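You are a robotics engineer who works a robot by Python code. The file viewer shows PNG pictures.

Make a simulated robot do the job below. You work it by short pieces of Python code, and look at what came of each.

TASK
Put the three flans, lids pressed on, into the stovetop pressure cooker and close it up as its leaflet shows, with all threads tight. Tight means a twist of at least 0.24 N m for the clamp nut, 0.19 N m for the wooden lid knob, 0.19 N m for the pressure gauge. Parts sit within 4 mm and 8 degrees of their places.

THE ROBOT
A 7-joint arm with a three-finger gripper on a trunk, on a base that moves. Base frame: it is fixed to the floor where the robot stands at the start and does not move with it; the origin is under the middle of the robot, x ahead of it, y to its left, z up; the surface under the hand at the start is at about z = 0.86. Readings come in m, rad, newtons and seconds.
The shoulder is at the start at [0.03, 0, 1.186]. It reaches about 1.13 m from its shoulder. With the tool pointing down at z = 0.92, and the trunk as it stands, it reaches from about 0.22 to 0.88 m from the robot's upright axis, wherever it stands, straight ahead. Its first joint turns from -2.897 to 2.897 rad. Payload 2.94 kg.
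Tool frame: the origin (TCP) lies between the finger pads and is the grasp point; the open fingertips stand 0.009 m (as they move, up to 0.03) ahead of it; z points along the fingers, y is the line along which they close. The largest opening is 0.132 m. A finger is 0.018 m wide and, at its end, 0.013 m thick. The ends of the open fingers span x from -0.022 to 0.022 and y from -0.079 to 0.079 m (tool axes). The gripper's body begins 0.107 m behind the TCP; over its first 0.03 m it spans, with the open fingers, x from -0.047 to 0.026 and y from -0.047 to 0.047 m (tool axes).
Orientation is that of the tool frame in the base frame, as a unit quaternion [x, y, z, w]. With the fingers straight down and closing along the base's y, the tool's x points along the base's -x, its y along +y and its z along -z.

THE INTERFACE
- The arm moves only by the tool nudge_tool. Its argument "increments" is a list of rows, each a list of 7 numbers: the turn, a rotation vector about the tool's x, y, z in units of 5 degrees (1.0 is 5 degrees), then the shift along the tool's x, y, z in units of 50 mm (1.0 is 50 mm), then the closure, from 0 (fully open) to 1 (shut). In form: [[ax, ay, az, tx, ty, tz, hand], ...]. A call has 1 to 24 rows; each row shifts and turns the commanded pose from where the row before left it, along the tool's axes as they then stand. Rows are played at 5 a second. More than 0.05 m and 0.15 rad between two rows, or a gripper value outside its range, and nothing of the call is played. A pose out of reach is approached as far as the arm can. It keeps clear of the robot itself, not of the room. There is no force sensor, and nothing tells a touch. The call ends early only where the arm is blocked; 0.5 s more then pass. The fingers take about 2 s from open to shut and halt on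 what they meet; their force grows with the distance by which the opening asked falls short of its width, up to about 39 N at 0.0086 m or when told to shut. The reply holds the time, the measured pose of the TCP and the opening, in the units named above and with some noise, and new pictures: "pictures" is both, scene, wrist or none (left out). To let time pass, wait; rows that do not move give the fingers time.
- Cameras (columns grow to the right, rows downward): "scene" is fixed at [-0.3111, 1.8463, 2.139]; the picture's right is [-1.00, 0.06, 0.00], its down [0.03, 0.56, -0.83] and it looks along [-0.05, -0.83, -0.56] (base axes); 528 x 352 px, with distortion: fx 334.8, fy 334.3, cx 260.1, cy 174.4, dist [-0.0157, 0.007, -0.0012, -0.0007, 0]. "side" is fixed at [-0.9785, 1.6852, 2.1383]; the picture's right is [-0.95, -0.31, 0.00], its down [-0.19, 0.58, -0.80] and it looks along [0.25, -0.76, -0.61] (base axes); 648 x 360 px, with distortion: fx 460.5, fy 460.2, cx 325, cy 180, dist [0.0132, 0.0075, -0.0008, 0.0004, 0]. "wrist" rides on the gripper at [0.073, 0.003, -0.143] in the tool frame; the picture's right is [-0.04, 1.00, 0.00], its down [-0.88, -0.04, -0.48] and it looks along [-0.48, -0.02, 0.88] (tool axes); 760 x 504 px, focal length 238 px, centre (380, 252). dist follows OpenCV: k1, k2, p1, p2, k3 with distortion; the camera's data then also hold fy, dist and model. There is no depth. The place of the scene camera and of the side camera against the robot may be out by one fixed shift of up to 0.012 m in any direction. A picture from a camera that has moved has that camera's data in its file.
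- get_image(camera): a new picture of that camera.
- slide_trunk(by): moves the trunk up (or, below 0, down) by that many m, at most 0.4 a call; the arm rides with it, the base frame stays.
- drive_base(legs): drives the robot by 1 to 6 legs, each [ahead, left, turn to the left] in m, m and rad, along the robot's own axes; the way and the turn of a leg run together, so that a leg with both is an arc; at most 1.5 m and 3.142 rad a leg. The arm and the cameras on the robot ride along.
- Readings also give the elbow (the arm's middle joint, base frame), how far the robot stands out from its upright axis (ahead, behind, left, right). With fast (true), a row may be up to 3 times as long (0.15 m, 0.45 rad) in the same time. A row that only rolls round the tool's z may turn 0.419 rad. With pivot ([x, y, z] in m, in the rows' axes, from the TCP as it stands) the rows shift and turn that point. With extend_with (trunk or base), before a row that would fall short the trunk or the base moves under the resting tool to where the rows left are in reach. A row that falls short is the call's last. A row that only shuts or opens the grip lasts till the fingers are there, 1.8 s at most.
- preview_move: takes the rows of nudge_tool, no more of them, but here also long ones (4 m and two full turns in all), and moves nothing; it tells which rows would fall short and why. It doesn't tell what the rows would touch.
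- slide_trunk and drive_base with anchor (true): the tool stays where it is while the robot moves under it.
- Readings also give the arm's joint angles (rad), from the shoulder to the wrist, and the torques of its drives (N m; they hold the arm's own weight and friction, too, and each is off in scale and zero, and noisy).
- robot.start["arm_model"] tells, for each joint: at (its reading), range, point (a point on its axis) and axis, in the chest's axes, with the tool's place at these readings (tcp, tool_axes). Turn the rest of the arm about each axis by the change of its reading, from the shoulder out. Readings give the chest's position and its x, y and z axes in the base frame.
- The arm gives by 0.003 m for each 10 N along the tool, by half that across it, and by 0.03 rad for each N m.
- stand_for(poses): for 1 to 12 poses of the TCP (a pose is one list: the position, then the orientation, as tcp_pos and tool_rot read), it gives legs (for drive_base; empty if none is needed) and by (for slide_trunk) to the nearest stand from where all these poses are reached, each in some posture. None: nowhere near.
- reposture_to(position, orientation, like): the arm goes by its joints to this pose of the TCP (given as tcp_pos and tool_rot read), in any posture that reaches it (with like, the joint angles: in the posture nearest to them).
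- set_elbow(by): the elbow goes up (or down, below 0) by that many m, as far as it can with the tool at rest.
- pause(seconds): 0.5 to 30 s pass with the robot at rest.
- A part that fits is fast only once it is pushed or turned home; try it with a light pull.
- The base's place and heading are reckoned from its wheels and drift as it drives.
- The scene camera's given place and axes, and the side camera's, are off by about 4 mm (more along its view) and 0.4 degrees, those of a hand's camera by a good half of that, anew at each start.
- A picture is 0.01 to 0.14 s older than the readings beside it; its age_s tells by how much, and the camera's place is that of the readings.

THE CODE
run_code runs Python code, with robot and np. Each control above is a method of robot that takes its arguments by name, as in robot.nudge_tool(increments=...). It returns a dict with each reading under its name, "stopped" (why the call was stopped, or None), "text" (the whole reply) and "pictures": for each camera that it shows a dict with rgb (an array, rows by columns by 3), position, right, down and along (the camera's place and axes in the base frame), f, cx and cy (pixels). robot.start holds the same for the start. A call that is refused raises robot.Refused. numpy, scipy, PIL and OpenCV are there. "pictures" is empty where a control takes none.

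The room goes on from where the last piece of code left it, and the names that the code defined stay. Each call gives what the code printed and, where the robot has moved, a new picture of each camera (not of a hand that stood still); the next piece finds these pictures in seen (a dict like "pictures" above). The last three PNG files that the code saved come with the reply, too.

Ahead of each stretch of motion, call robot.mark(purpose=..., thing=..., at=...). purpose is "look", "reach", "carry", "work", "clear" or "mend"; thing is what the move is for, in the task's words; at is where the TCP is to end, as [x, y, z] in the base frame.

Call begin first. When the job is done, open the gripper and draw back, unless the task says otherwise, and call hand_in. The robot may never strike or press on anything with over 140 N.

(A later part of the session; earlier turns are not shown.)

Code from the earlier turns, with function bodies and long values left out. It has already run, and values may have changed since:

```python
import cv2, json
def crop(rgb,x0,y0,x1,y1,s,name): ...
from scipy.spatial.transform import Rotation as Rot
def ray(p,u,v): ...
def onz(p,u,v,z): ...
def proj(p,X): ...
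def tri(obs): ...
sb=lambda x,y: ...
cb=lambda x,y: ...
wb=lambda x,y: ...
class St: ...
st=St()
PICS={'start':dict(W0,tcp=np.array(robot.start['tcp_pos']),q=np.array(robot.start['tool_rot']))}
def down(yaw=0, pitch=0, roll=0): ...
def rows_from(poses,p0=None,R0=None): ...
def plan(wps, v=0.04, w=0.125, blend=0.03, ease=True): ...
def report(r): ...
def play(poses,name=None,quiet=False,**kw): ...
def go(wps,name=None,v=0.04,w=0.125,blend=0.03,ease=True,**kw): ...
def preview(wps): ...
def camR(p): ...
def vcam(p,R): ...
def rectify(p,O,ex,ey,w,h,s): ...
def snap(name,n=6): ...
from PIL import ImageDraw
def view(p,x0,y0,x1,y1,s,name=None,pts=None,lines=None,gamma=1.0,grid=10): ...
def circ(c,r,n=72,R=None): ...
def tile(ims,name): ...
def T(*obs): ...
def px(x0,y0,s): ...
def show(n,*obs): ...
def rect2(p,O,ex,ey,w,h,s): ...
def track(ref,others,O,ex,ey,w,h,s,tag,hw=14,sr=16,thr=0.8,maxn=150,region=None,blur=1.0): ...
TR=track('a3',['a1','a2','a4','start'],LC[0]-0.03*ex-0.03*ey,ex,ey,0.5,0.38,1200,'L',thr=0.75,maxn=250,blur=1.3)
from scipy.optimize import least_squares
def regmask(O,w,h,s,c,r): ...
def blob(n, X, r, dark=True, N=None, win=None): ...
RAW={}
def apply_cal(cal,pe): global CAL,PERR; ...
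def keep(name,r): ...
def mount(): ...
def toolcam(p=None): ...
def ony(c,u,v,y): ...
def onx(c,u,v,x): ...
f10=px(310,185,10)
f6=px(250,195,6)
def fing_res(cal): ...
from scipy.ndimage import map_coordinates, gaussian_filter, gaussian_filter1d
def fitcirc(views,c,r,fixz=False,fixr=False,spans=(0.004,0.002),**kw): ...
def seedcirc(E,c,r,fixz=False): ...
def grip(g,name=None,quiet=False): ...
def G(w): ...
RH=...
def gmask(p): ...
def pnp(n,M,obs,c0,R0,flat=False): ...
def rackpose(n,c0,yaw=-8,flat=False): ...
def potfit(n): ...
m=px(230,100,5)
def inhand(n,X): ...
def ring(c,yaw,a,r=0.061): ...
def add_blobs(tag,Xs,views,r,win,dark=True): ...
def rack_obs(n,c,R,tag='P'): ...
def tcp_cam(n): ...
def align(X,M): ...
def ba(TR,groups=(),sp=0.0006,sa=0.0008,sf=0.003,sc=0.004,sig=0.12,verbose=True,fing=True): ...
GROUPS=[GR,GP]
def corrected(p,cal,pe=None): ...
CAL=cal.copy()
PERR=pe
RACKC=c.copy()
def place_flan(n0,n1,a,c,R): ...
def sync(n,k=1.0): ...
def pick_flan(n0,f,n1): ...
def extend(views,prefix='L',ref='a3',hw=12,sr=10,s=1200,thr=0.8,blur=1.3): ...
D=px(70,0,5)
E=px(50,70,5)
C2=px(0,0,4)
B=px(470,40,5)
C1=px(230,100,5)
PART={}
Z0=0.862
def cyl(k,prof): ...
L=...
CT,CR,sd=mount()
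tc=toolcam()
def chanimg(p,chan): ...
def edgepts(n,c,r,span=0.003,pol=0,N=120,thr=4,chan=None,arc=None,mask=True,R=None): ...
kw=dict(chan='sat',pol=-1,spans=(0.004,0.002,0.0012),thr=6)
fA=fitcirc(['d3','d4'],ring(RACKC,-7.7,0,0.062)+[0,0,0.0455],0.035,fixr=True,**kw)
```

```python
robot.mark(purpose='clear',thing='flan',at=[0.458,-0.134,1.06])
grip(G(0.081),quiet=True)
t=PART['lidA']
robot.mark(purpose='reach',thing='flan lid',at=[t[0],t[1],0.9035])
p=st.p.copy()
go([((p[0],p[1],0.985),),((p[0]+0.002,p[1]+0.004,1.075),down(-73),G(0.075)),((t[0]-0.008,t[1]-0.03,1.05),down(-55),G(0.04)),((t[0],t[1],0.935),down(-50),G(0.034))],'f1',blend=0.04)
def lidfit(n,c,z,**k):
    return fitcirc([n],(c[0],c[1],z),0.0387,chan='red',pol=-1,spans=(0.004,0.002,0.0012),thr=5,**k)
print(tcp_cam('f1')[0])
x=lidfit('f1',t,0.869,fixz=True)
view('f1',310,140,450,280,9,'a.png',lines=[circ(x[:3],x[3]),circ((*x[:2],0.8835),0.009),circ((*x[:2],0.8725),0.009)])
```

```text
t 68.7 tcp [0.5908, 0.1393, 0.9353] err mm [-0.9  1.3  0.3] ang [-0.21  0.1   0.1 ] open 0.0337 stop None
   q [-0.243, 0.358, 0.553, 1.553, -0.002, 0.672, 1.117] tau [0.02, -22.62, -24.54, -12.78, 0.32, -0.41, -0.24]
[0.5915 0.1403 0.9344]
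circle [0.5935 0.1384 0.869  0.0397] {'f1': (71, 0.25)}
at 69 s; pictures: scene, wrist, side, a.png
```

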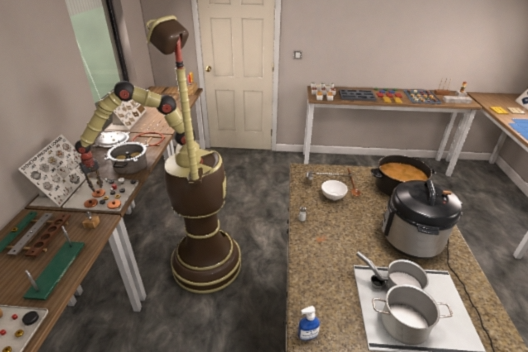

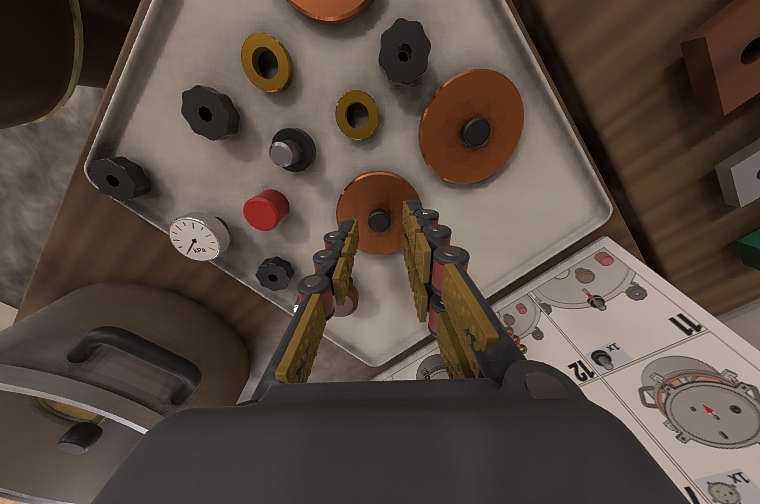

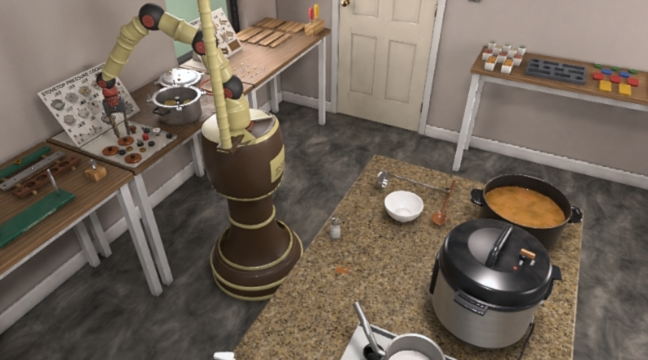

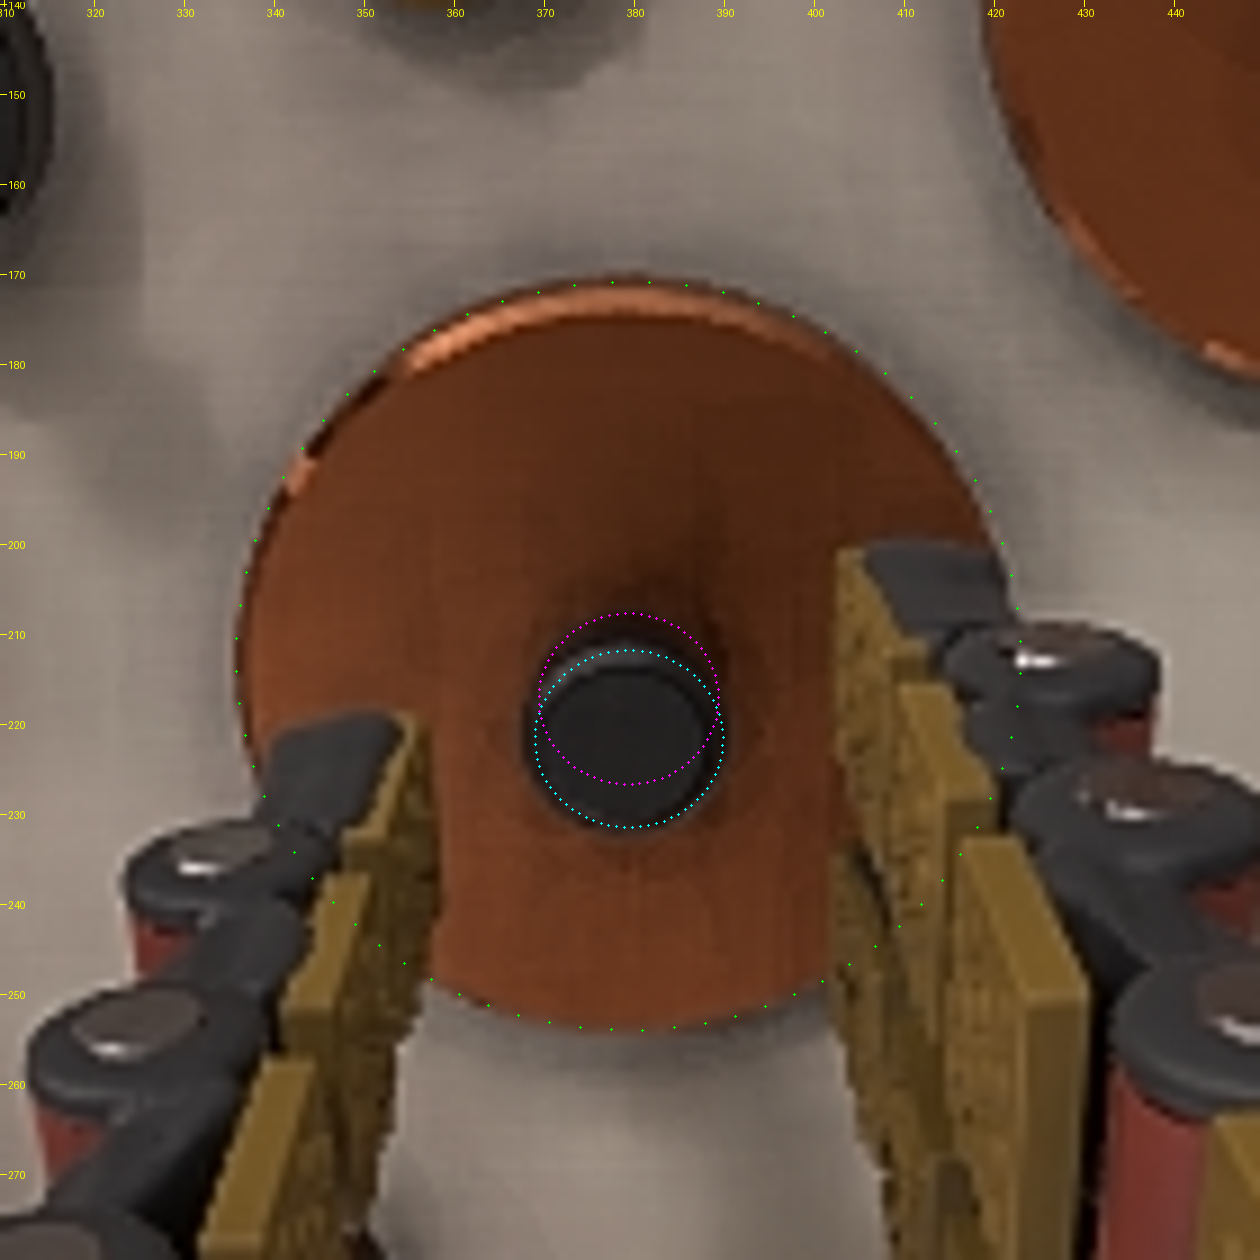

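```python
def revpts(c,prof,R=None,n=120):
    t=np.linspace(0,2*np.pi,n,endpoint=False)
    X=np.concatenate([np.stack([r*np.cos(t),r*np.sin(t),z+0*t],1) for r,z in prof])
    return np.array(c)+(X if R is None else R.apply(X))
def hull_samples(q,step=1.2):
    h=cv2.convexHull(q.astype(np.float32))[:,0].astype(float); h=np.r_[h,h[:1]]
    s=np.r_[0,np.cumsum(np.linalg.norm(np.diff(h,axis=0),axis=1))]; u=np.arange(0,s[-1],step)
    f=lambda u:np.stack([np.interp(u%s[-1],s,h[:,k]) for k in (0,1)],1)
    P_=f(u); t=f(u+1)-f(u-1); N=np.stack([t[:,1],-t[:,0]],1); N/=np.linalg.norm(N,axis=1)[:,None]
    N*=np.sign(((P_-P_.mean(0))*N).sum(1))[:,None]
    return P_,N
def find_edges(p,P_,N,span,chan,pol,thr,mask=True):
    g=chanimg(p,chan); M=gmask(p) if mask is True else (np.ones((504,760)) if mask is False else mask)
    ts=np.arange(-span-1,span+1.01,0.1); U=P_[:,None,:]+ts[None,:,None]*N[:,None,:]
    ok=(U.min((1,2))>1)&(U[...,0].max(1)<758)&(U[...,1].max(1)<502); U=np.clip(U,0,[759,503])
    ok&=(M[U[...,1].round().astype(int),U[...,0].round().astype(int)]>0).all(1)
    pr=map_coordinates(g,[U[...,1],U[...,0]],order=1); d=gaussian_filter1d(pr,5,axis=1,order=1,mode='nearest')*10
    d=np.abs(d) if pol==0 else d*pol; d=d[:,10:-10]; k=d.argmax(1)
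    ok&=(k>0)&(k<d.shape[1]-1)&(d.max(1)>thr)
    return (P_+ts[10:-10][k][:,None]*N)[ok],N[ok]
def fitmodel(views,model,x0,chan=None,pol=0,thr=4,spans=(4,2,1.2),prior=None,mask=True,sel=None,label=''):
    x=np.array(x0,float); x00=x.copy(); cams=[PICS[n] if isinstance(n,str) else n for n in views]
    for sp in spans:
        E=[]
        for p in cams:
            P_,N=hull_samples(proj(p,model(x)))
            if sel is not None: s_=sel(P_,N); P_,N=P_[s_],N[s_]
            E.append(find_edges(p,P_,N,sp,chan,pol,thr,mask))
        def res(y,det=False):
            X=model(y); out=[(N*e).sum(1)-(N@proj(p,X).T).max(1) for p,(e,N) in zip(cams,E)]
            if det: return out
            if prior is not None: out.append((y-x00)/np.array(prior)*0.3)
            return np.concatenate(out)
        s=least_squares(res,x,loss='cauchy',f_scale=0.3,x_scale=0.001,diff_step=None); x=s.x
    print(label,'fit',x.round(4),[(len(d),round(float(np.median(np.abs(d))),2) if len(d) else None) for d in res(x,True)])
    return x
def outline(p,X):
    return hull_samples(proj(PICS[p] if isinstance(p,str) else p,X),2.0)[0]
def view2(p,cx,cy,hw,hh,s,name=None,outl=(),lines=None,gamma=0.8,pts=None):
    x0,y0=int(max(0,cx-hw)),int(max(0,cy-hh))
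    im=view(p,x0,y0,cx+hw,cy+hh,s,None,pts=pts,lines=lines,gamma=gamma); d=ImageDraw.Draw(im)
    for i,X in enumerate(outl):
        for u,v in outline(p,X):
            X_,Y_=(u-x0+.5)*s,(v-y0+.5)*s; d.ellipse([X_-1,Y_-1,X_+1,Y_+1],fill=[(0,255,0),(0,255,255),(255,0,255)][i%3])
    if name: im.save(name)
    return im
extend(['f1'])
for k_,r_ in (('nut1',0.004),('nut2',0.004),('nut3',0.004),('nut4',0.004)):
    add_blobs('N'+k_,[PART[k_]],['a1','start','b2','b3','b4','c1','c2','d1','d2','e1','e2','f1'],r_,0.008)
print({k_:[o[0] for o in v] for k_,v in TR.items() if k_[0]=='N'})
cal,pe,PT=ba(TR,GROUPS,verbose=False,sf=0.0003,fing=False); apply_cal(cal,pe)
print({k_:v for k_,v in PT.items() if k_[0]=='N'})
lidm=lambda x:revpts(x[:3],[(x[3],0),(x[3],x[4]-0.0012),(x[3]-0.0012,x[4])])
for k_ in ('lidA','lidB','lidC'):
    x=fitmodel(['f1','e1','e2','d1','d2','b2','a1'] if k_!='lidA' else ['f1','c1','d1','d2','b2','a1'],lidm,[*PART[k_][:2],0.8635,0.0387,0.009],chan='red',pol=-1,label=k_)
    y=fitmodel(['f1','e1','e2','d1','d2','b2','a1'] if k_!='lidA' else ['f1','c1','d1','d2','b2','a1'],lambda y:revpts((*y[:2],0),[(y[3],x[2]+x[4]),(y[3],y[2]-0.001),(y[3]-0.001,y[2])]),[*x[:2],0.884,0.0097],chan='red',pol=1,label='  knob',spans=(2,1.2))
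    PART[k_]=np.array([x[0],x[1],y[2]])
print(tcp_cam('f1')[0])
```

```text
f1 10; {'Nnut10': ['start', 'b2', 'b3', 'b4', 'c1', 'd1', 'd2', 'e1', 'e2', 'f1'], 'Nnut20': ['start', 'b2', 'd1', 'd2', 'e1', 'e2', 'f1'], 'Nnut30': ['a1', 'start', 'b2', 'd1', 'e1', 'e2'], 'Nnut40': ['b2', 'c1', 'c2', 'd2', 'f1']}
it 23 cost 427.8 rot deg [-0.037  0.289 -0.106] +- [0.023 0.025 0.03 ] t mm [-1.34 -0.59  1.74] +- [0.25 0.43 0.6 ] f 0.0001 0.0003 c px [0. 0.] [0.95 0.95] fing [1.17 1.05 1.29]
  group [ 0.7947 -0.2916  0.8722] -7.97 3e-05
  group [ 0.4823 -0.1908  0.878 ] -7.74 3e-05
{'Nnut10': array([0.4048, 0.0363, 0.8837]), 'Nnut20': array([0.4474, 0.1269, 0.8836]), 'Nnut30': array([0.5357, 0.2376, 0.8835]), 'Nnut40': array([0.5459, 0.0279, 0.8836])}
lidA fit [0.5924 0.138  0.8642 0.0387 0.0091] [(133, 0.17), (187, 0.2), (208, 0.12), (262, 0.21), (129, 0.2), (144, 0.21)]
  knob fit [0.5922 0.1382 0.8854 0.009 ] [(41, 0.31), (62, 0.17), (38, 0.27), (58, 0.27), (21, 0.62), (19, 0.55)]
lidB fit [0.606  0.2351 0.8643 0.0388 0.0089] [(270, 0.22), (208, 0.3), (251, 0.26), (225, 0.2), (213, 0.33), (133, 0.18), (144, 0.19)]
  knob fit [0.6067 0.2354 0.8861 0.0095] [(58, 0.31), (58, 0.56), (72, 0.43), (64, 0.27), (62, 0.42), (21, 0.55), (22, 0.58)]
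lidC fit [0.4631 0.2538 0.8634 0.0388 0.0097] [(77, 0.13), (224, 0.11), (243, 0.1), (128, 0.2), (53, 0.21), (180, 0.22), (70, 0.12)]
  knob fit [0.4632 0.2543 0.8847 0.0096] [(0, None), (65, 0.26), (71, 0.33), (0, None), (0, None), (38, 0.65), (0, None)]
[0.5911 0.1396 0.9345]
at 69 s; pictures: none, as the robot has not moved
```

```python
GC=np.array([0,0.0011,0])
LIDP=[(0.0387,0),(0.0387,0.0078),(0.0375,0.009)]
def pick_lid(n0,xy,n1):
    sync(n0,0.6); t=np.array([xy[0],xy[1],0.904])-st.R.apply(GC)
    go([(t+[0,0,0.016],),(t,None,G(0.03))],v=0.018,blend=0.005)
    grip(1.0,n1)
    x=fitmodel([n1],lambda x:revpts((*x,0.864),LIDP),xy[:2],chan='red',pol=-1)
    H=inhand(n1,(*x,0.864)); print('in hand',H); return H
LH_=pick_lid('f1',PART['lidA'],'f2')
p,Rt=tcp_cam('f2')
view2('f2',380,225,70,70,9,'a.png',outl=[revpts(p+Rt.apply(LH_),LIDP)])
```

```text
t 70.6 tcp [0.5929, 0.1373, 0.9046] err mm [1.4 0.  0.6] ang [-0.21  0.1  -0.16] open 0.0295 stop None
   q [-0.239, 0.403, 0.574, 1.534, -0.003, 0.627, 1.114] tau [-0.43, -23.2, -24.47, -12.47, 0.34, -0.36, -0.18]
t 71.6 tcp [0.5929, 0.1371, 0.9048] err mm [ 1.4 -0.2  0.8] ang [-0.26  0.25 -0.16] open 0.0186 stop None
   q [-0.239, 0.403, 0.574, 1.534, -0.003, 0.628, 1.115] tau [-0.85, -22.79, -24.55, -12.39, 0.2, -0.31, -0.07]
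 fit [0.5936 0.1387] [(143, 0.11)]
in hand [0.0004 0.0014 0.0393]
at 72 s; pictures: scene, wrist, side, a.png
```

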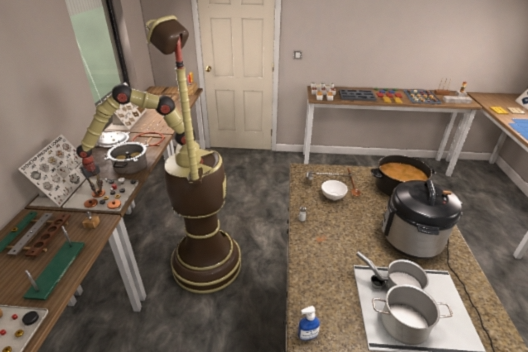

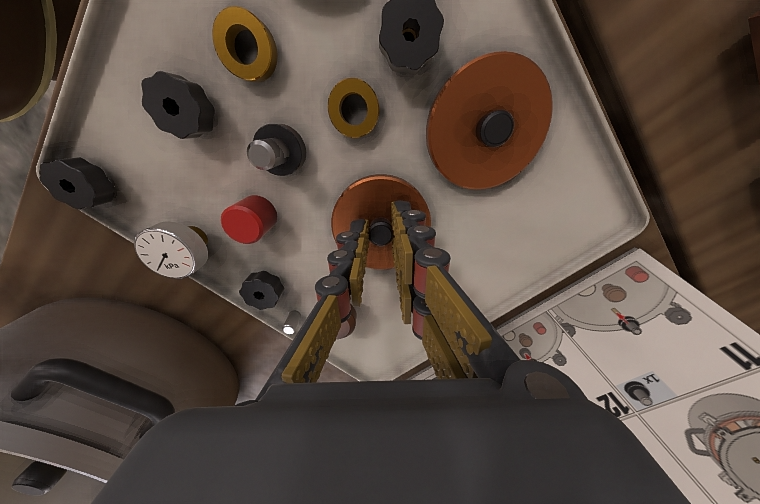

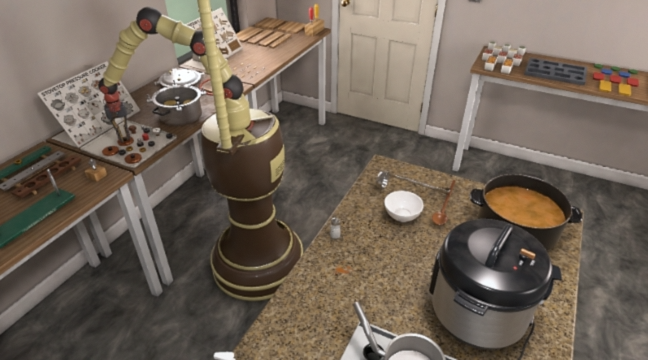

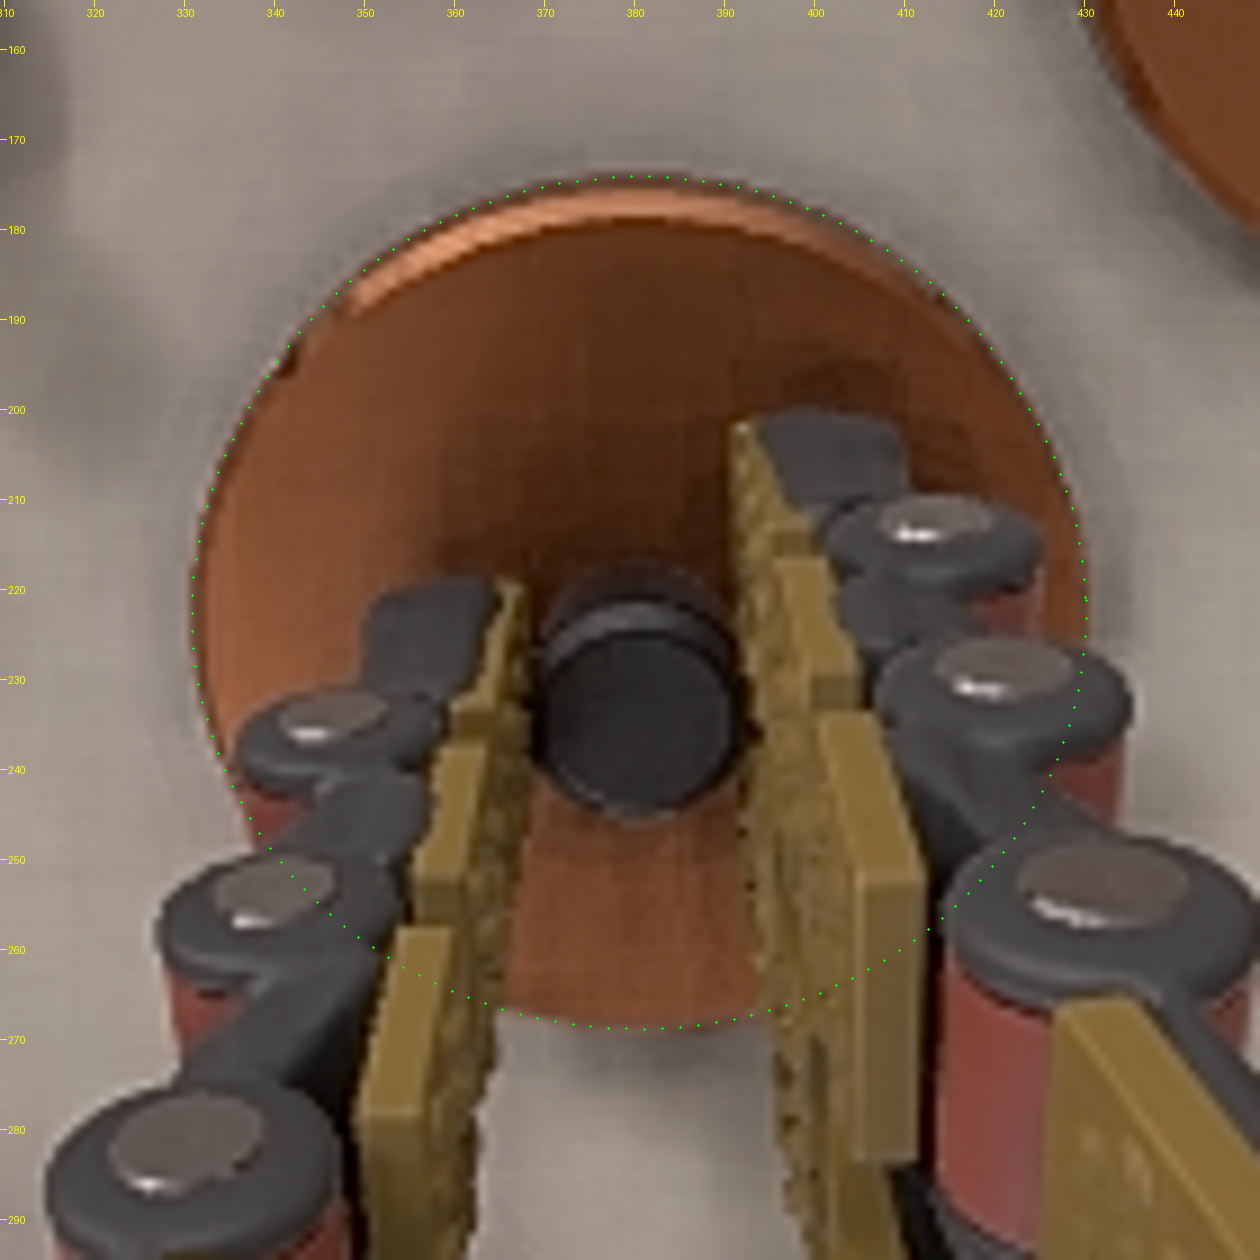

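```python
POTC=np.array([0.4822,-0.1909,0.9786])
kwf=dict(chan='sat',pol=-1,spans=(0.004,0.002,0.0012),thr=6)
fA=fitcirc(['d3','d4'],fA[:3],0.0347,fixr=True,**kwf)
def carry_lid(f,psi,name,H):
    Rp=down(psi); tgt=np.array([f[0],f[1],0.9225+0.010])-Rp.apply(H)
    robot.mark(purpose='carry',thing='flan lid',at=(tgt-[0,0,0.017]).tolist())
    p=st.p.copy()
    go([((p[0],p[1]-0.002,0.96),),((p[0]+(tgt[0]-p[0])*0.15,p[1]+(tgt[1]-p[1])*0.15,1.085),),((tgt[0]+0.001,tgt[1]+0.004,1.085),Rp),(tgt+[0,0,0.02],),(tgt,)],name,v=0.038,blend=0.045)
carry_lid(fA,-45,'f3',LH_)
y=potfit('f3'); c,R=rackpose('f3',RACKC)
p,Rt=tcp_cam('f3')
x=fitmodel(['f3'],lambda x:revpts((*x,(p+Rt.apply(LH_))[2]),LIDP),(p+Rt.apply(LH_))[:2],chan='red',pol=-1); print(p,p+Rt.apply(LH_))
fC=fitcirc(['f3'],(0.446,-0.239,0.9225),0.0347,fixr=True,**kwf); fB=fitcirc(['f3'],(0.459,-0.134,0.9225),0.0347,fixr=True,**kwf)
view2('f3',380,160,190,160,4,'a.png',outl=[revpts(p+Rt.apply(LH_),LIDP)],lines=[circ(fA[:3],0.036),circ(fB[:3],0.036),circ(fC[:3],0.036)])
```

```text
circle [ 0.5423 -0.1997  0.9225  0.0347] {'d3': (120, 0.32), 'd4': (99, 0.29)}
t 76.1 tcp [0.5435, -0.2018, 0.9708] err mm [ 1.8 -0.8 -1. ] ang [ 0.    0.   -0.03] open 0.0183 stop None
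   q [0.377, 0.255, 0.555, 1.625, 0.0, 0.703, 0.41] tau [-1.3, -21.4, -24.84, -13.18, 0.31, -0.33, -0.12]
circle [ 0.4833 -0.1893  0.9781  0.11  ] {'f3': (66, 0.1)}
f3 pnp 17 [ 0.4835 -0.1892  0.8772] [ 0.01 -0.15 -7.85] res 0.36
f3 pnp 17 [ 0.4835 -0.1892  0.8772] [ 0.01 -0.15 -7.85] res 0.36
 fit [ 0.546  -0.1993] [(136, 0.19)]
[ 0.5452 -0.2005  0.9702] [ 0.5458 -0.1993  0.9309]
circle [ 0.4476 -0.2357  0.9239  0.0347] {'f3': (120, 0.32)}
circle [ 0.4608 -0.1316  0.9216  0.0347] {'f3': (92, 0.15)}
at 76 s; pictures: scene, wrist, side, a.png
```

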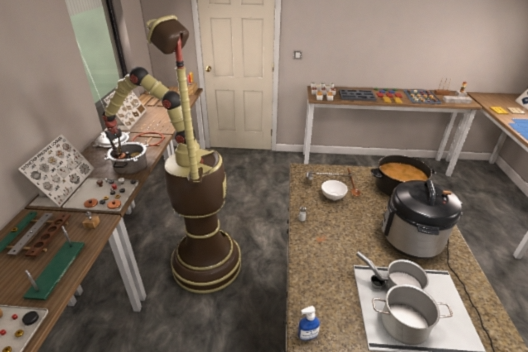

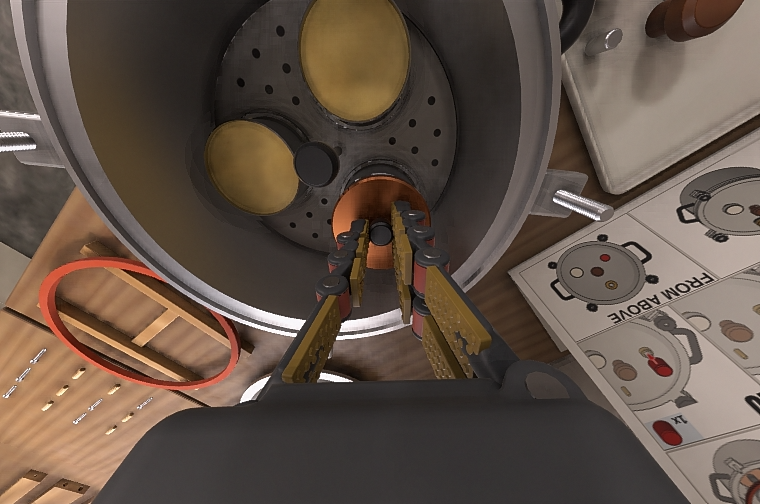

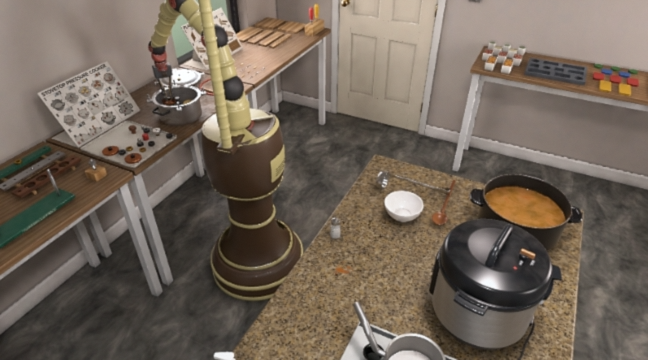

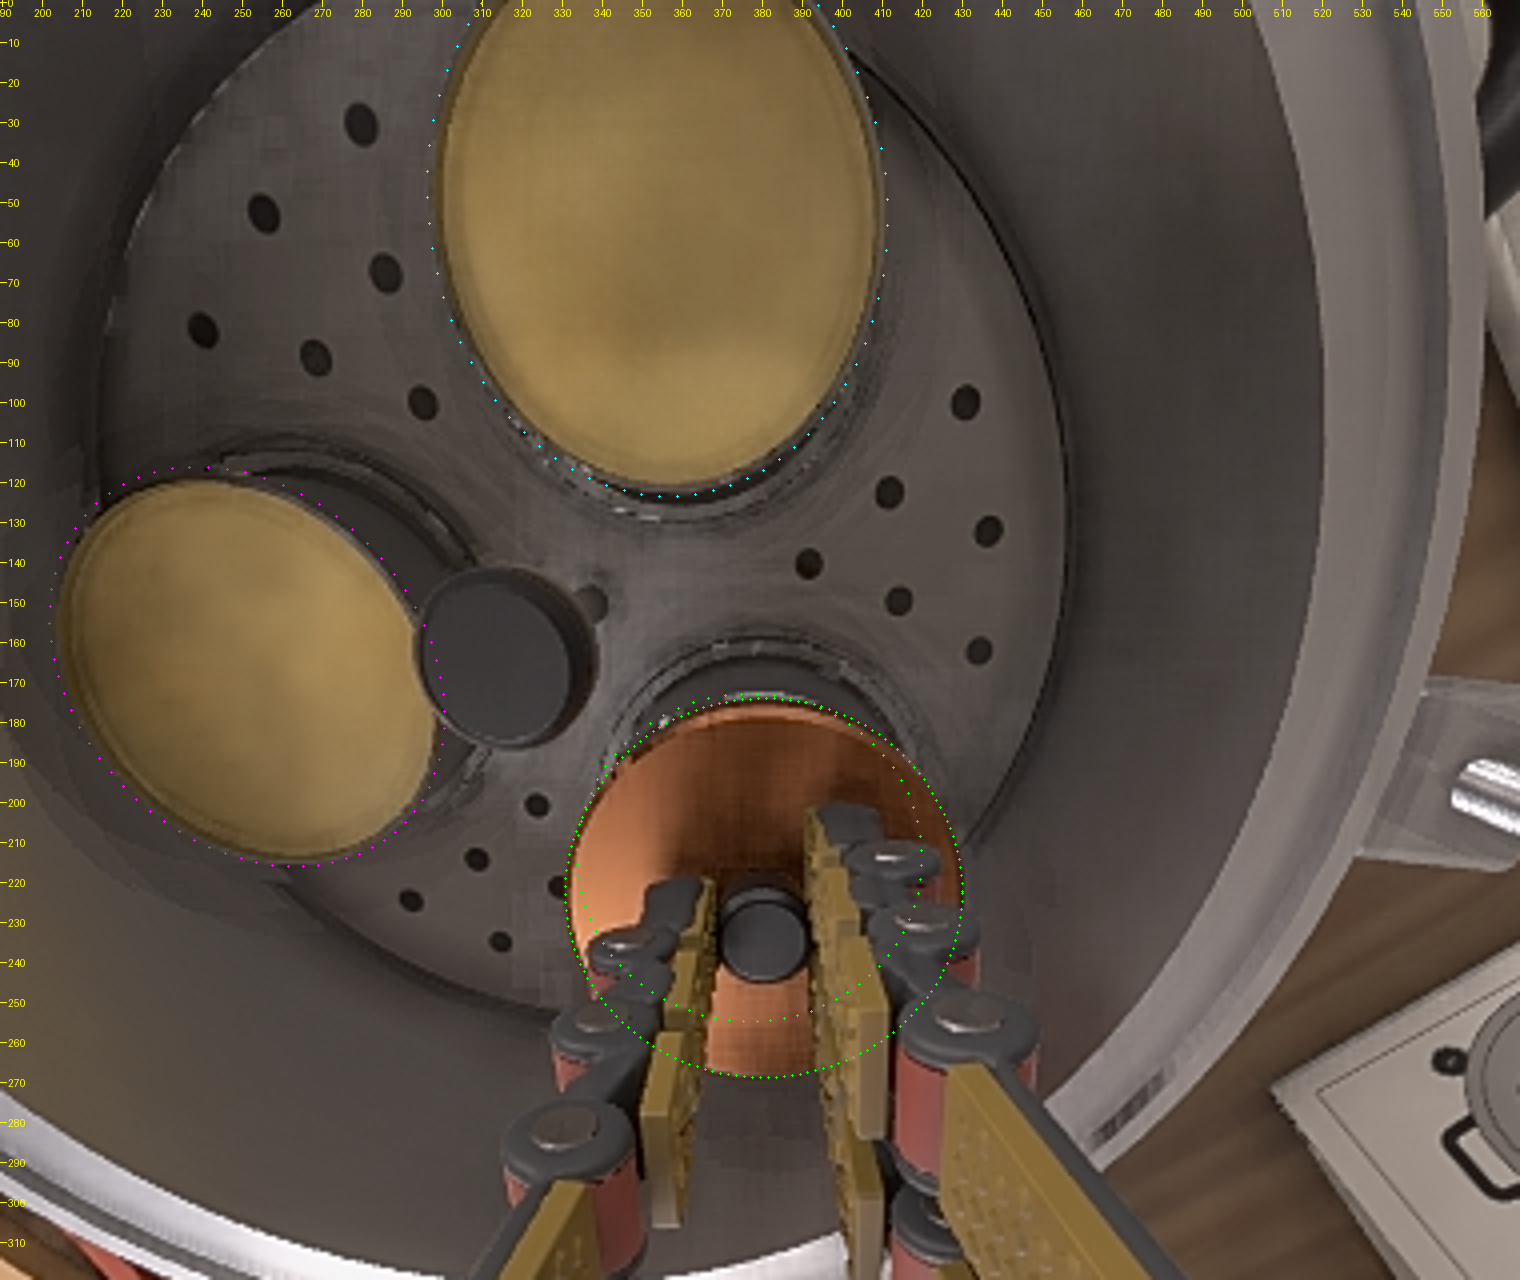

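```python
RACKC=np.array([0.4823,-0.1908,0.878])
def shiftpic(n,d,w=None):
    pe=PERR.get(n,np.zeros(6)).copy(); pe[3:]+=d
    PERR[n]=pe; PICS[n]=corrected(RAW[n],CAL,pe)
def reloc_rack(n):
    import io,contextlib
    with contextlib.redirect_stdout(io.StringIO()):
        c,R=rackpose(n,RACKC,yaw=-7.74); y=potfit(n)
    d=np.r_[((RACKC-c)[:2]+(POTC-y[:3])[:2])/2,(POTC-y[:3])[2]]; print('reloc',n,((RACKC-c)*1e3).round(1),((POTC-y[:3])*1e3).round(1)); shiftpic(n,d)
reloc_rack('f3')
fA=np.array([0.5428,-0.1998,0.9225])
fB=fitcirc(['f3'],(0.4596,-0.1332,0.9225),0.0347,fixz=True,**kwf)[:3]; fC=fitcirc(['f3'],(0.446,-0.2375,0.9225),0.0347,fixz=True,arc=[(50,340)],**kwf)[:3]
def lid_now(n,H):
    p,Rt=tcp_cam(n); X=p+Rt.apply(H)
    x=fitmodel([n],lambda x:revpts((*x,X[2]),LIDP),X[:2],chan='red',pol=-1); return np.r_[x,X[2]]
X=lid_now('f3',LH_); d=fA-X; print('need',d*1e3)
go([(st.p+[0.8*d[0],0.8*d[1],d[2]+0.0025],)],'f4')
reloc_rack('f4'); X=lid_now('f4',LH_); d=fA-X; print('need',d*1e3)
```

```text
reloc f3 [-1.2 -1.6  0.8] [-1.1 -1.6  0.5]
circle [ 0.4597 -0.1332  0.9225  0.0346] {'f3': (91, 0.14)}
circle [ 0.4457 -0.2383  0.9225  0.035 ] {'f3': (97, 0.25)}
 fit [ 0.5448 -0.2009] [(136, 0.19)]
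need [-2.0082  1.0529 -8.9183]
t 76.9 tcp [0.5429, -0.2011, 0.9641] err mm [ 2.8 -1.  -1.2] ang [ 0.    0.   -0.03] open 0.0183 stop None
   q [0.375, 0.26, 0.562, 1.625, 0.002, 0.689, 0.41] tau [-0.29, -21.2, -24.31, -13.15, 0.26, -0.35, -0.25]
reloc f4 [-0.4 -0.8 -0.2] [-0.3 -0.8 -0.2]
 fit [ 0.5441 -0.2002] [(137, 0.18)]
need [-1.271   0.3519 -2.3523]
at 77 s; pictures: scene, wrist, side
```

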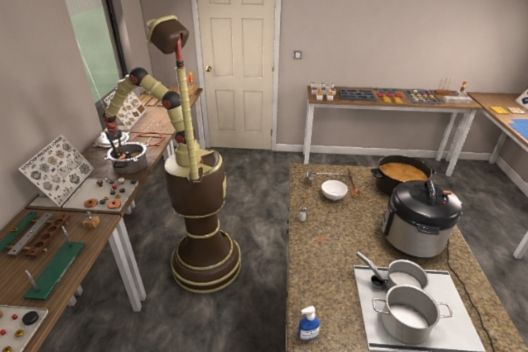

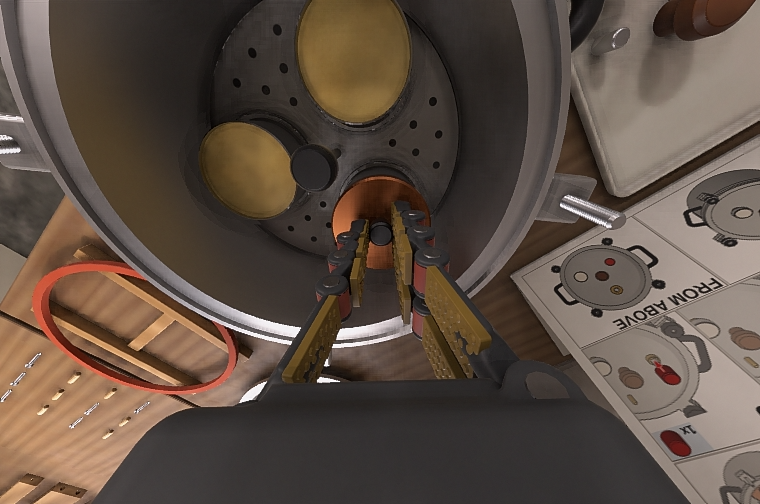

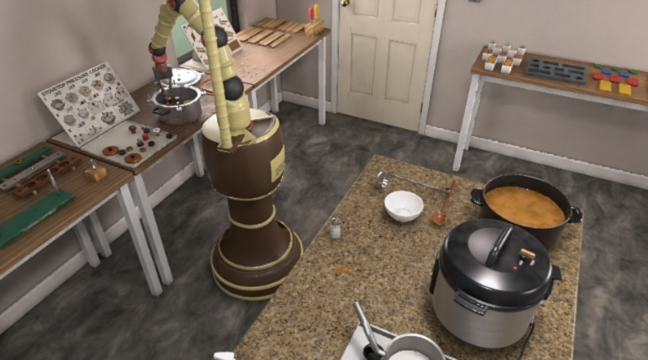

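```python
robot.mark(purpose='work',thing='flan lid',at=[0.542,-0.201,0.954])
p=st.p+[d[0],d[1],0]
play([(p+[0,0,-0.0005],st.R,1.0),(p+[0,0,-0.003],st.R,1.0),(p+[0,0,-0.007],st.R,1.0),(p+[0,0,-0.011],st.R,1.0),(p+[0,0,-0.0135],st.R,1.0)],'f5')
reloc_rack('f5'); X=lid_now('f5',LH_); print('lid bottom rel rim',(X-fA)*1e3)
p,Rt=tcp_cam('f5')
view2('f5',380,215,80,80,8,'a.png',outl=[revpts(p+Rt.apply(LH_),LIDP)],lines=[circ(fA-[0,0,0.0445],0.036)])
```

```text
t 78.0 tcp [0.5421, -0.2014, 0.9552] err mm [ 3.3 -1.6  3.4] ang [-0.15 -0.06 -0.03] open 0.0183 stop None
   q [0.375, 0.271, 0.571, 1.627, -0.003, 0.67, 0.414] tau [-0.87, -17.24, -19.57, -9.89, 0.12, 0.23, -0.14]
reloc f5 [-0.9 -0.2  0.6] [-0.8 -0.2  0.5]
 fit [ 0.5424 -0.2001] [(140, 0.19)]
lid bottom rel rim [-0.3891 -0.3221 -6.7024]
at 78 s; pictures: scene, wrist, side, a.png
```

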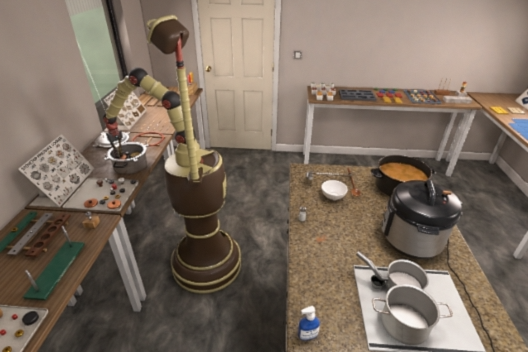

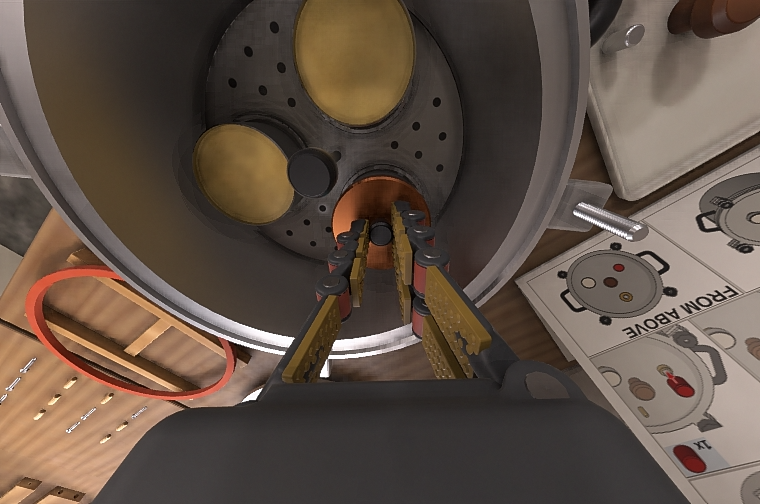

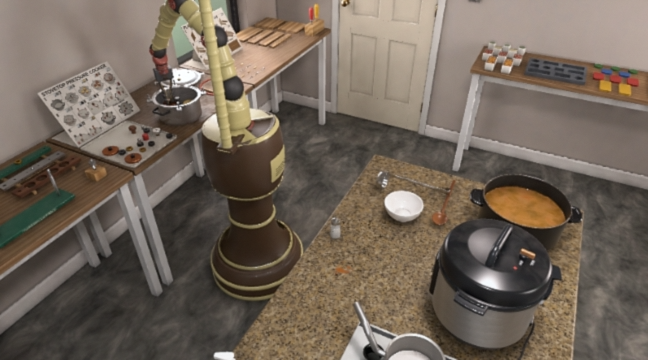

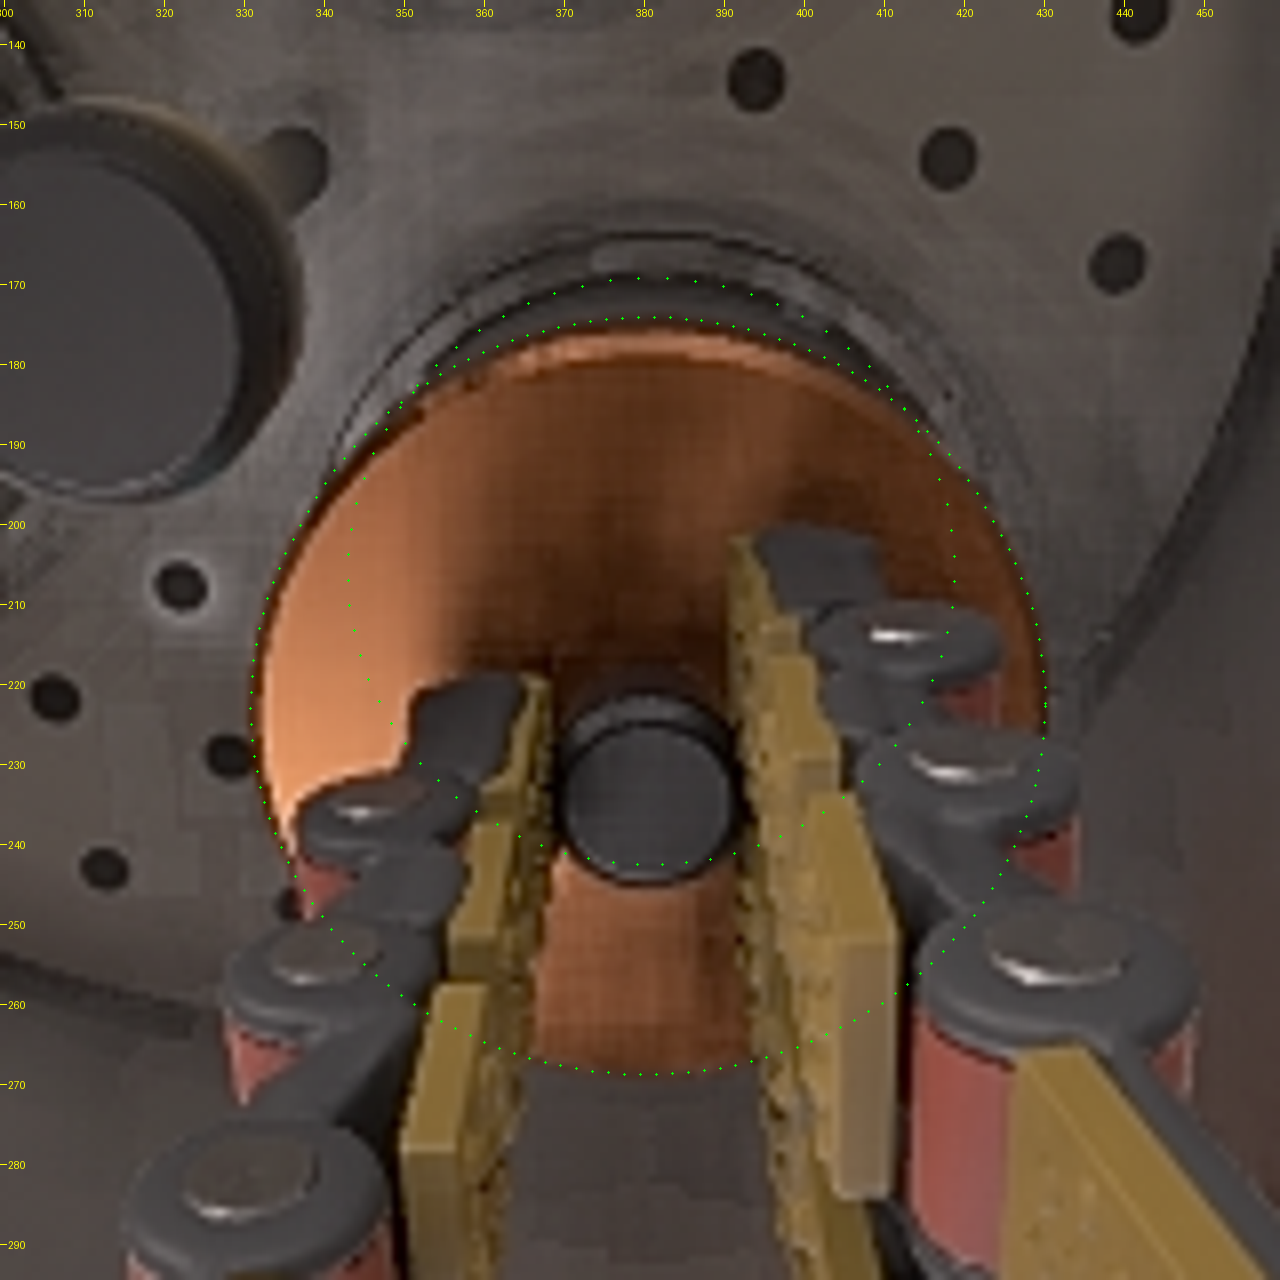

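```python
p=st.p.copy()
play([(p+[0,0,-0.003],st.R,1.0),(p+[0,0,-0.006],st.R,1.0)],'f6')
reloc_rack('f6'); X=lid_now('f6',LH_); print('lid bottom rel rim',(X-fA)*1e3)
p,Rt=tcp_cam('f6'); X=p+Rt.apply(LH_)
x=fitmodel(['f6'],lambda x:revpts(x,LIDP),X,chan='red',pol=-1); print((x-fA)*1e3)
p,Rt=tcp_cam('f5'); X=p+Rt.apply(LH_)
x=fitmodel(['f5'],lambda x:revpts(x,LIDP),X,chan='red',pol=-1); print((x-fA)*1e3)
```

```text
t 78.6 tcp [0.5421, -0.2014, 0.9549] err mm [ 3.3 -1.6  9.1] ang [-0.09 -0.21 -0.03] open 0.0183 stop None
   q [0.375, 0.272, 0.571, 1.623, 0.0, 0.667, 0.41] tau [1.02, -12.8, -14.97, -7.32, 0.02, -0.51, -0.11]
reloc f6 [ 1.  -0.5  1. ] [ 1.1 -0.5  0.9]
 fit [ 0.5426 -0.2003] [(140, 0.21)]
lid bottom rel rim [-0.1946 -0.4857 -7.0187]
 fit [ 0.5425 -0.2002  0.9162] [(140, 0.16)]
[-0.2515 -0.3699 -6.296 ]
 fit [ 0.5423 -0.2     0.9165] [(143, 0.18)]
[-0.47   -0.2411 -6.0383]
at 79 s; pictures: scene, wrist, side
```

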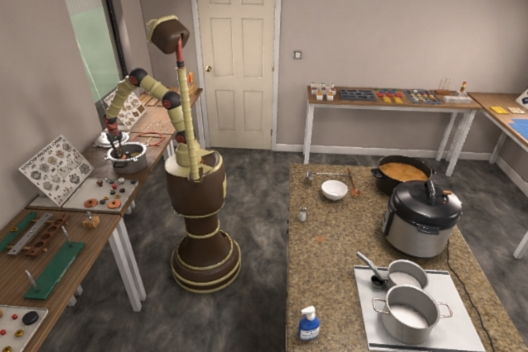

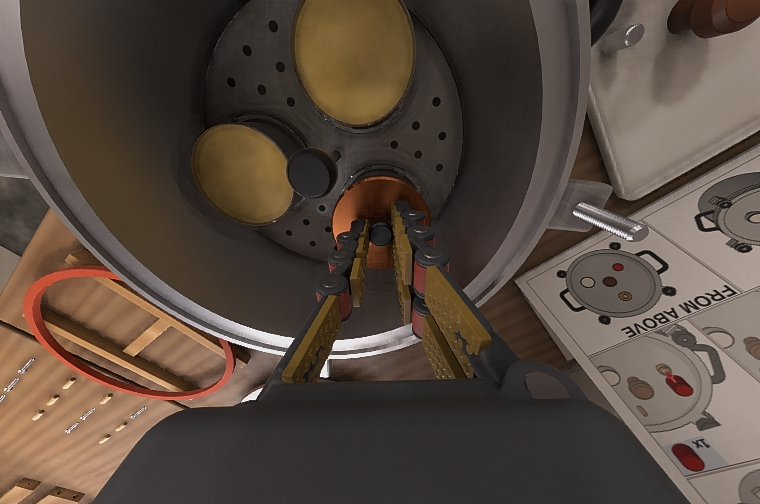

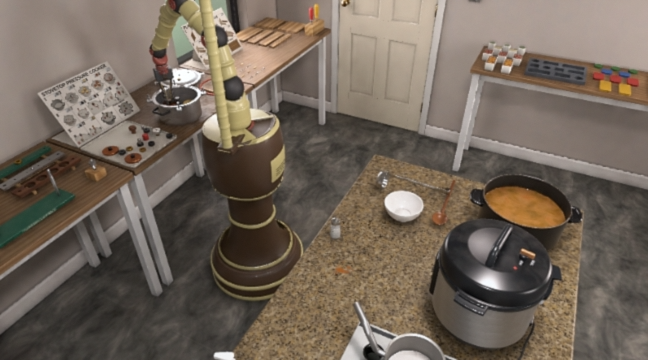

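```python
p=st.p.copy()
play([(p+[0,0,-0.003],st.R,1.0),(p+[0,0,-0.006],st.R,1.0)],'f7')
reloc_rack('f7'); X=lid_now('f7',LH_); print('lid bottom rel rim',(X-fA)*1e3)
p,Rt=tcp_cam('f7'); X=p+Rt.apply(LH_)
x=fitmodel(['f7'],lambda x:revpts(x,LIDP),X,chan='red',pol=-1); print((x-fA)*1e3)
```

```text
t 79.2 tcp [0.5426, -0.2007, 0.9542] err mm [ 3.8 -0.9 14.4] ang [ 0.    0.   -0.03] open 0.0183 stop None
   q [0.375, 0.286, 0.569, 1.613, 0.0, 0.674, 0.41] tau [-0.6, -9.43, -10.6, -5.92, 0.12, -1.81, -0.01]
reloc f7 [ 0.8 -0.6 -1.7] [ 1.  -0.6 -1.2]
 fit [ 0.5433 -0.2006] [(143, 0.21)]
lid bottom rel rim [ 0.5292 -0.7941 -8.594 ]
 fit [ 0.5432 -0.2004  0.915 ] [(142, 0.19)]
[ 0.3918 -0.6324 -7.4887]
at 79 s; pictures: scene, wrist, side
```

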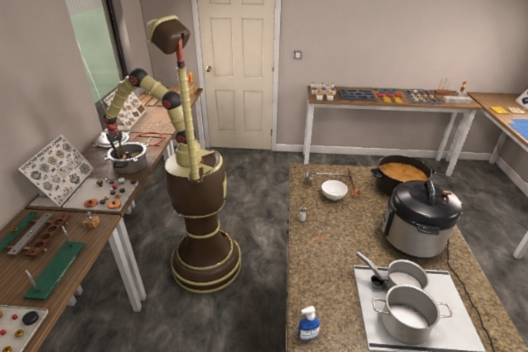

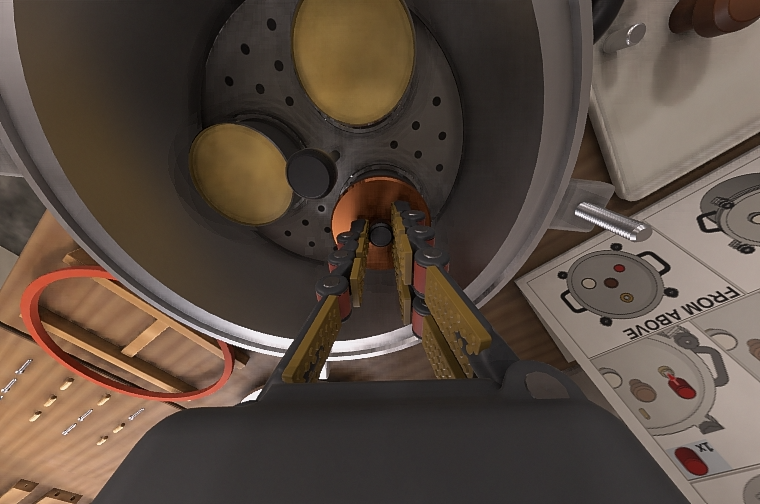

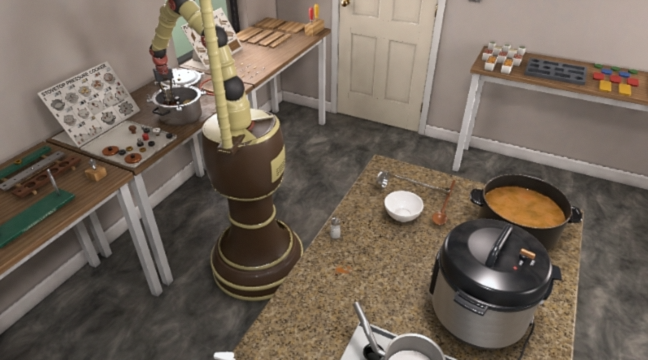

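```python
def circ_res(p,e,c,r):
    if len(e)==0: return np.zeros(0)
    d=p['along']+np.outer((e[:,0]-p['cx'])/p['f'],p['right'])+np.outer((e[:,1]-p['cy'])/p['f'],p['down'])
    X=p['position']+d*((c[2]-p['position'][2])/d[:,2])[:,None]
    v=X[:,:2]-c[:2]; rr=np.linalg.norm(v,axis=1); u=v/rr[:,None]; Y=X.copy(); Y[:,:2]=c[:2]+u*r
    q=proj(p,Y); t=proj(p,Y+1e-4*np.c_[-u[:,1],u[:,0],0*rr])-q; t/=np.linalg.norm(t,axis=1)[:,None]
    return np.sign(rr-r)*np.abs((e-q)[:,0]*t[:,1]-(e-q)[:,1]*t[:,0])
def localize(n,pts=(),circs=(),sa=0.001,sp=0.003,verbose=True):
    # pts: (X,r,win) dark blobs ; circs: (c,r,kwargs)
    for it,span in enumerate((0.003,0.0015)):
        B=[(X,blob(n,X,r,win=w)) for X,r,w in pts]; B=[(X,b[1:]) for X,b in B if b]
        E=[(np.array(c),r,edgepts(n,c,r,span,**k)) for c,r,k in circs]
        def res(pe,det=False):
            p=corrected(RAW[n],CAL,pe); out=[]
            if B: out.append((proj(p,np.array([b[0] for b in B]))-np.array([b[1] for b in B])).ravel()/0.1)
            for c,r,e in E: out.append(circ_res(p,e,c,r)/0.3)
            if det: return out
            return np.concatenate([np.sign(o)*np.sqrt(np.log1p(o*o)) for o in out]+[pe/np.array([sa]*3+[sp]*3)])
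        pe0=PERR.get(n,np.zeros(6))
        def lin(pe):
            return np.concatenate([o*0.1 for o in res(pe,True)]+[pe/np.array([sa]*3+[sp]*3)*0.1])
        s=least_squares(lin,pe0,x_scale=0.001,loss='soft_l1',f_scale=0.3)
        s=least_squares(res,s.x,x_scale=0.001)
        PERR[n]=s.x; PICS[n]=corrected(RAW[n],CAL,s.x)
    if verbose: print('loc',n,np.degrees(s.x[:3]).round(2),(s.x[3:]*1e3).round(1),[(len(o),round(float(np.median(np.abs(o))),1)) for o in res(s.x,True) if len(o)])
RHW=RACKC+Rot.from_euler('z',-7.74,degrees=True).apply(RH)
def reloc_rack(n):
    localize(n,[(X,0.003,0.0075) for X in RHW],[(POTC,0.11,dict(pol=1))])
for n in ('f4','f5','f6','f7'):
    reloc_rack(n); p,Rt=tcp_cam(n); X=p+Rt.apply(LH_)
    x=fitmodel([n],lambda x:revpts(x,LIDP),X,chan='red',pol=-1); print('  tcp',p,'lid by hand',((X-fA)*1e3).round(1),'by outline',((x-fA)*1e3).round(1))
```

```text
loc f4 [0.01 0.05 0.1 ] [-0.2 -0.8 -0.2] [(34, 0.5), (66, 0.4)]
 fit [ 0.544  -0.1999  0.9258] [(137, 0.12)]
  tcp [ 0.5433 -0.2013  0.9641] lid by hand [ 1.1 -0.2  2.3] by outline [ 1.2 -0.1  3.3]
loc f5 [0.02 0.03 0.11] [-0.8 -0.3  0.5] [(32, 0.4), (66, 0.5)]
 fit [ 0.5424 -0.1999  0.9164] [(142, 0.11)]
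  tcp [ 0.5416 -0.2011  0.955 ] lid by hand [-0.6 -0.2 -6.7] by outline [-0.4 -0.1 -6.1]
loc f6 [-0.04  0.    0.09] [ 1.  -0.3  0.9] [(32, 0.6), (66, 0.5)]
 fit [ 0.5425 -0.2     0.9162] [(138, 0.19)]
  tcp [ 0.5418 -0.2012  0.9547] lid by hand [-0.2 -0.2 -7. ] by outline [-0.3 -0.2 -6.3]
loc f7 [-0.03 -0.03  0.13] [ 0.7 -0.5 -1.3] [(32, 1.5), (65, 0.4)]
 fit [ 0.5432 -0.2003  0.915 ] [(141, 0.18)]
  tcp [ 0.5425 -0.2012  0.9532] lid by hand [ 0.4 -0.2 -8.6] by outline [ 0.4 -0.5 -7.5]
at 79 s; pictures: none, as the robot has not moved
```

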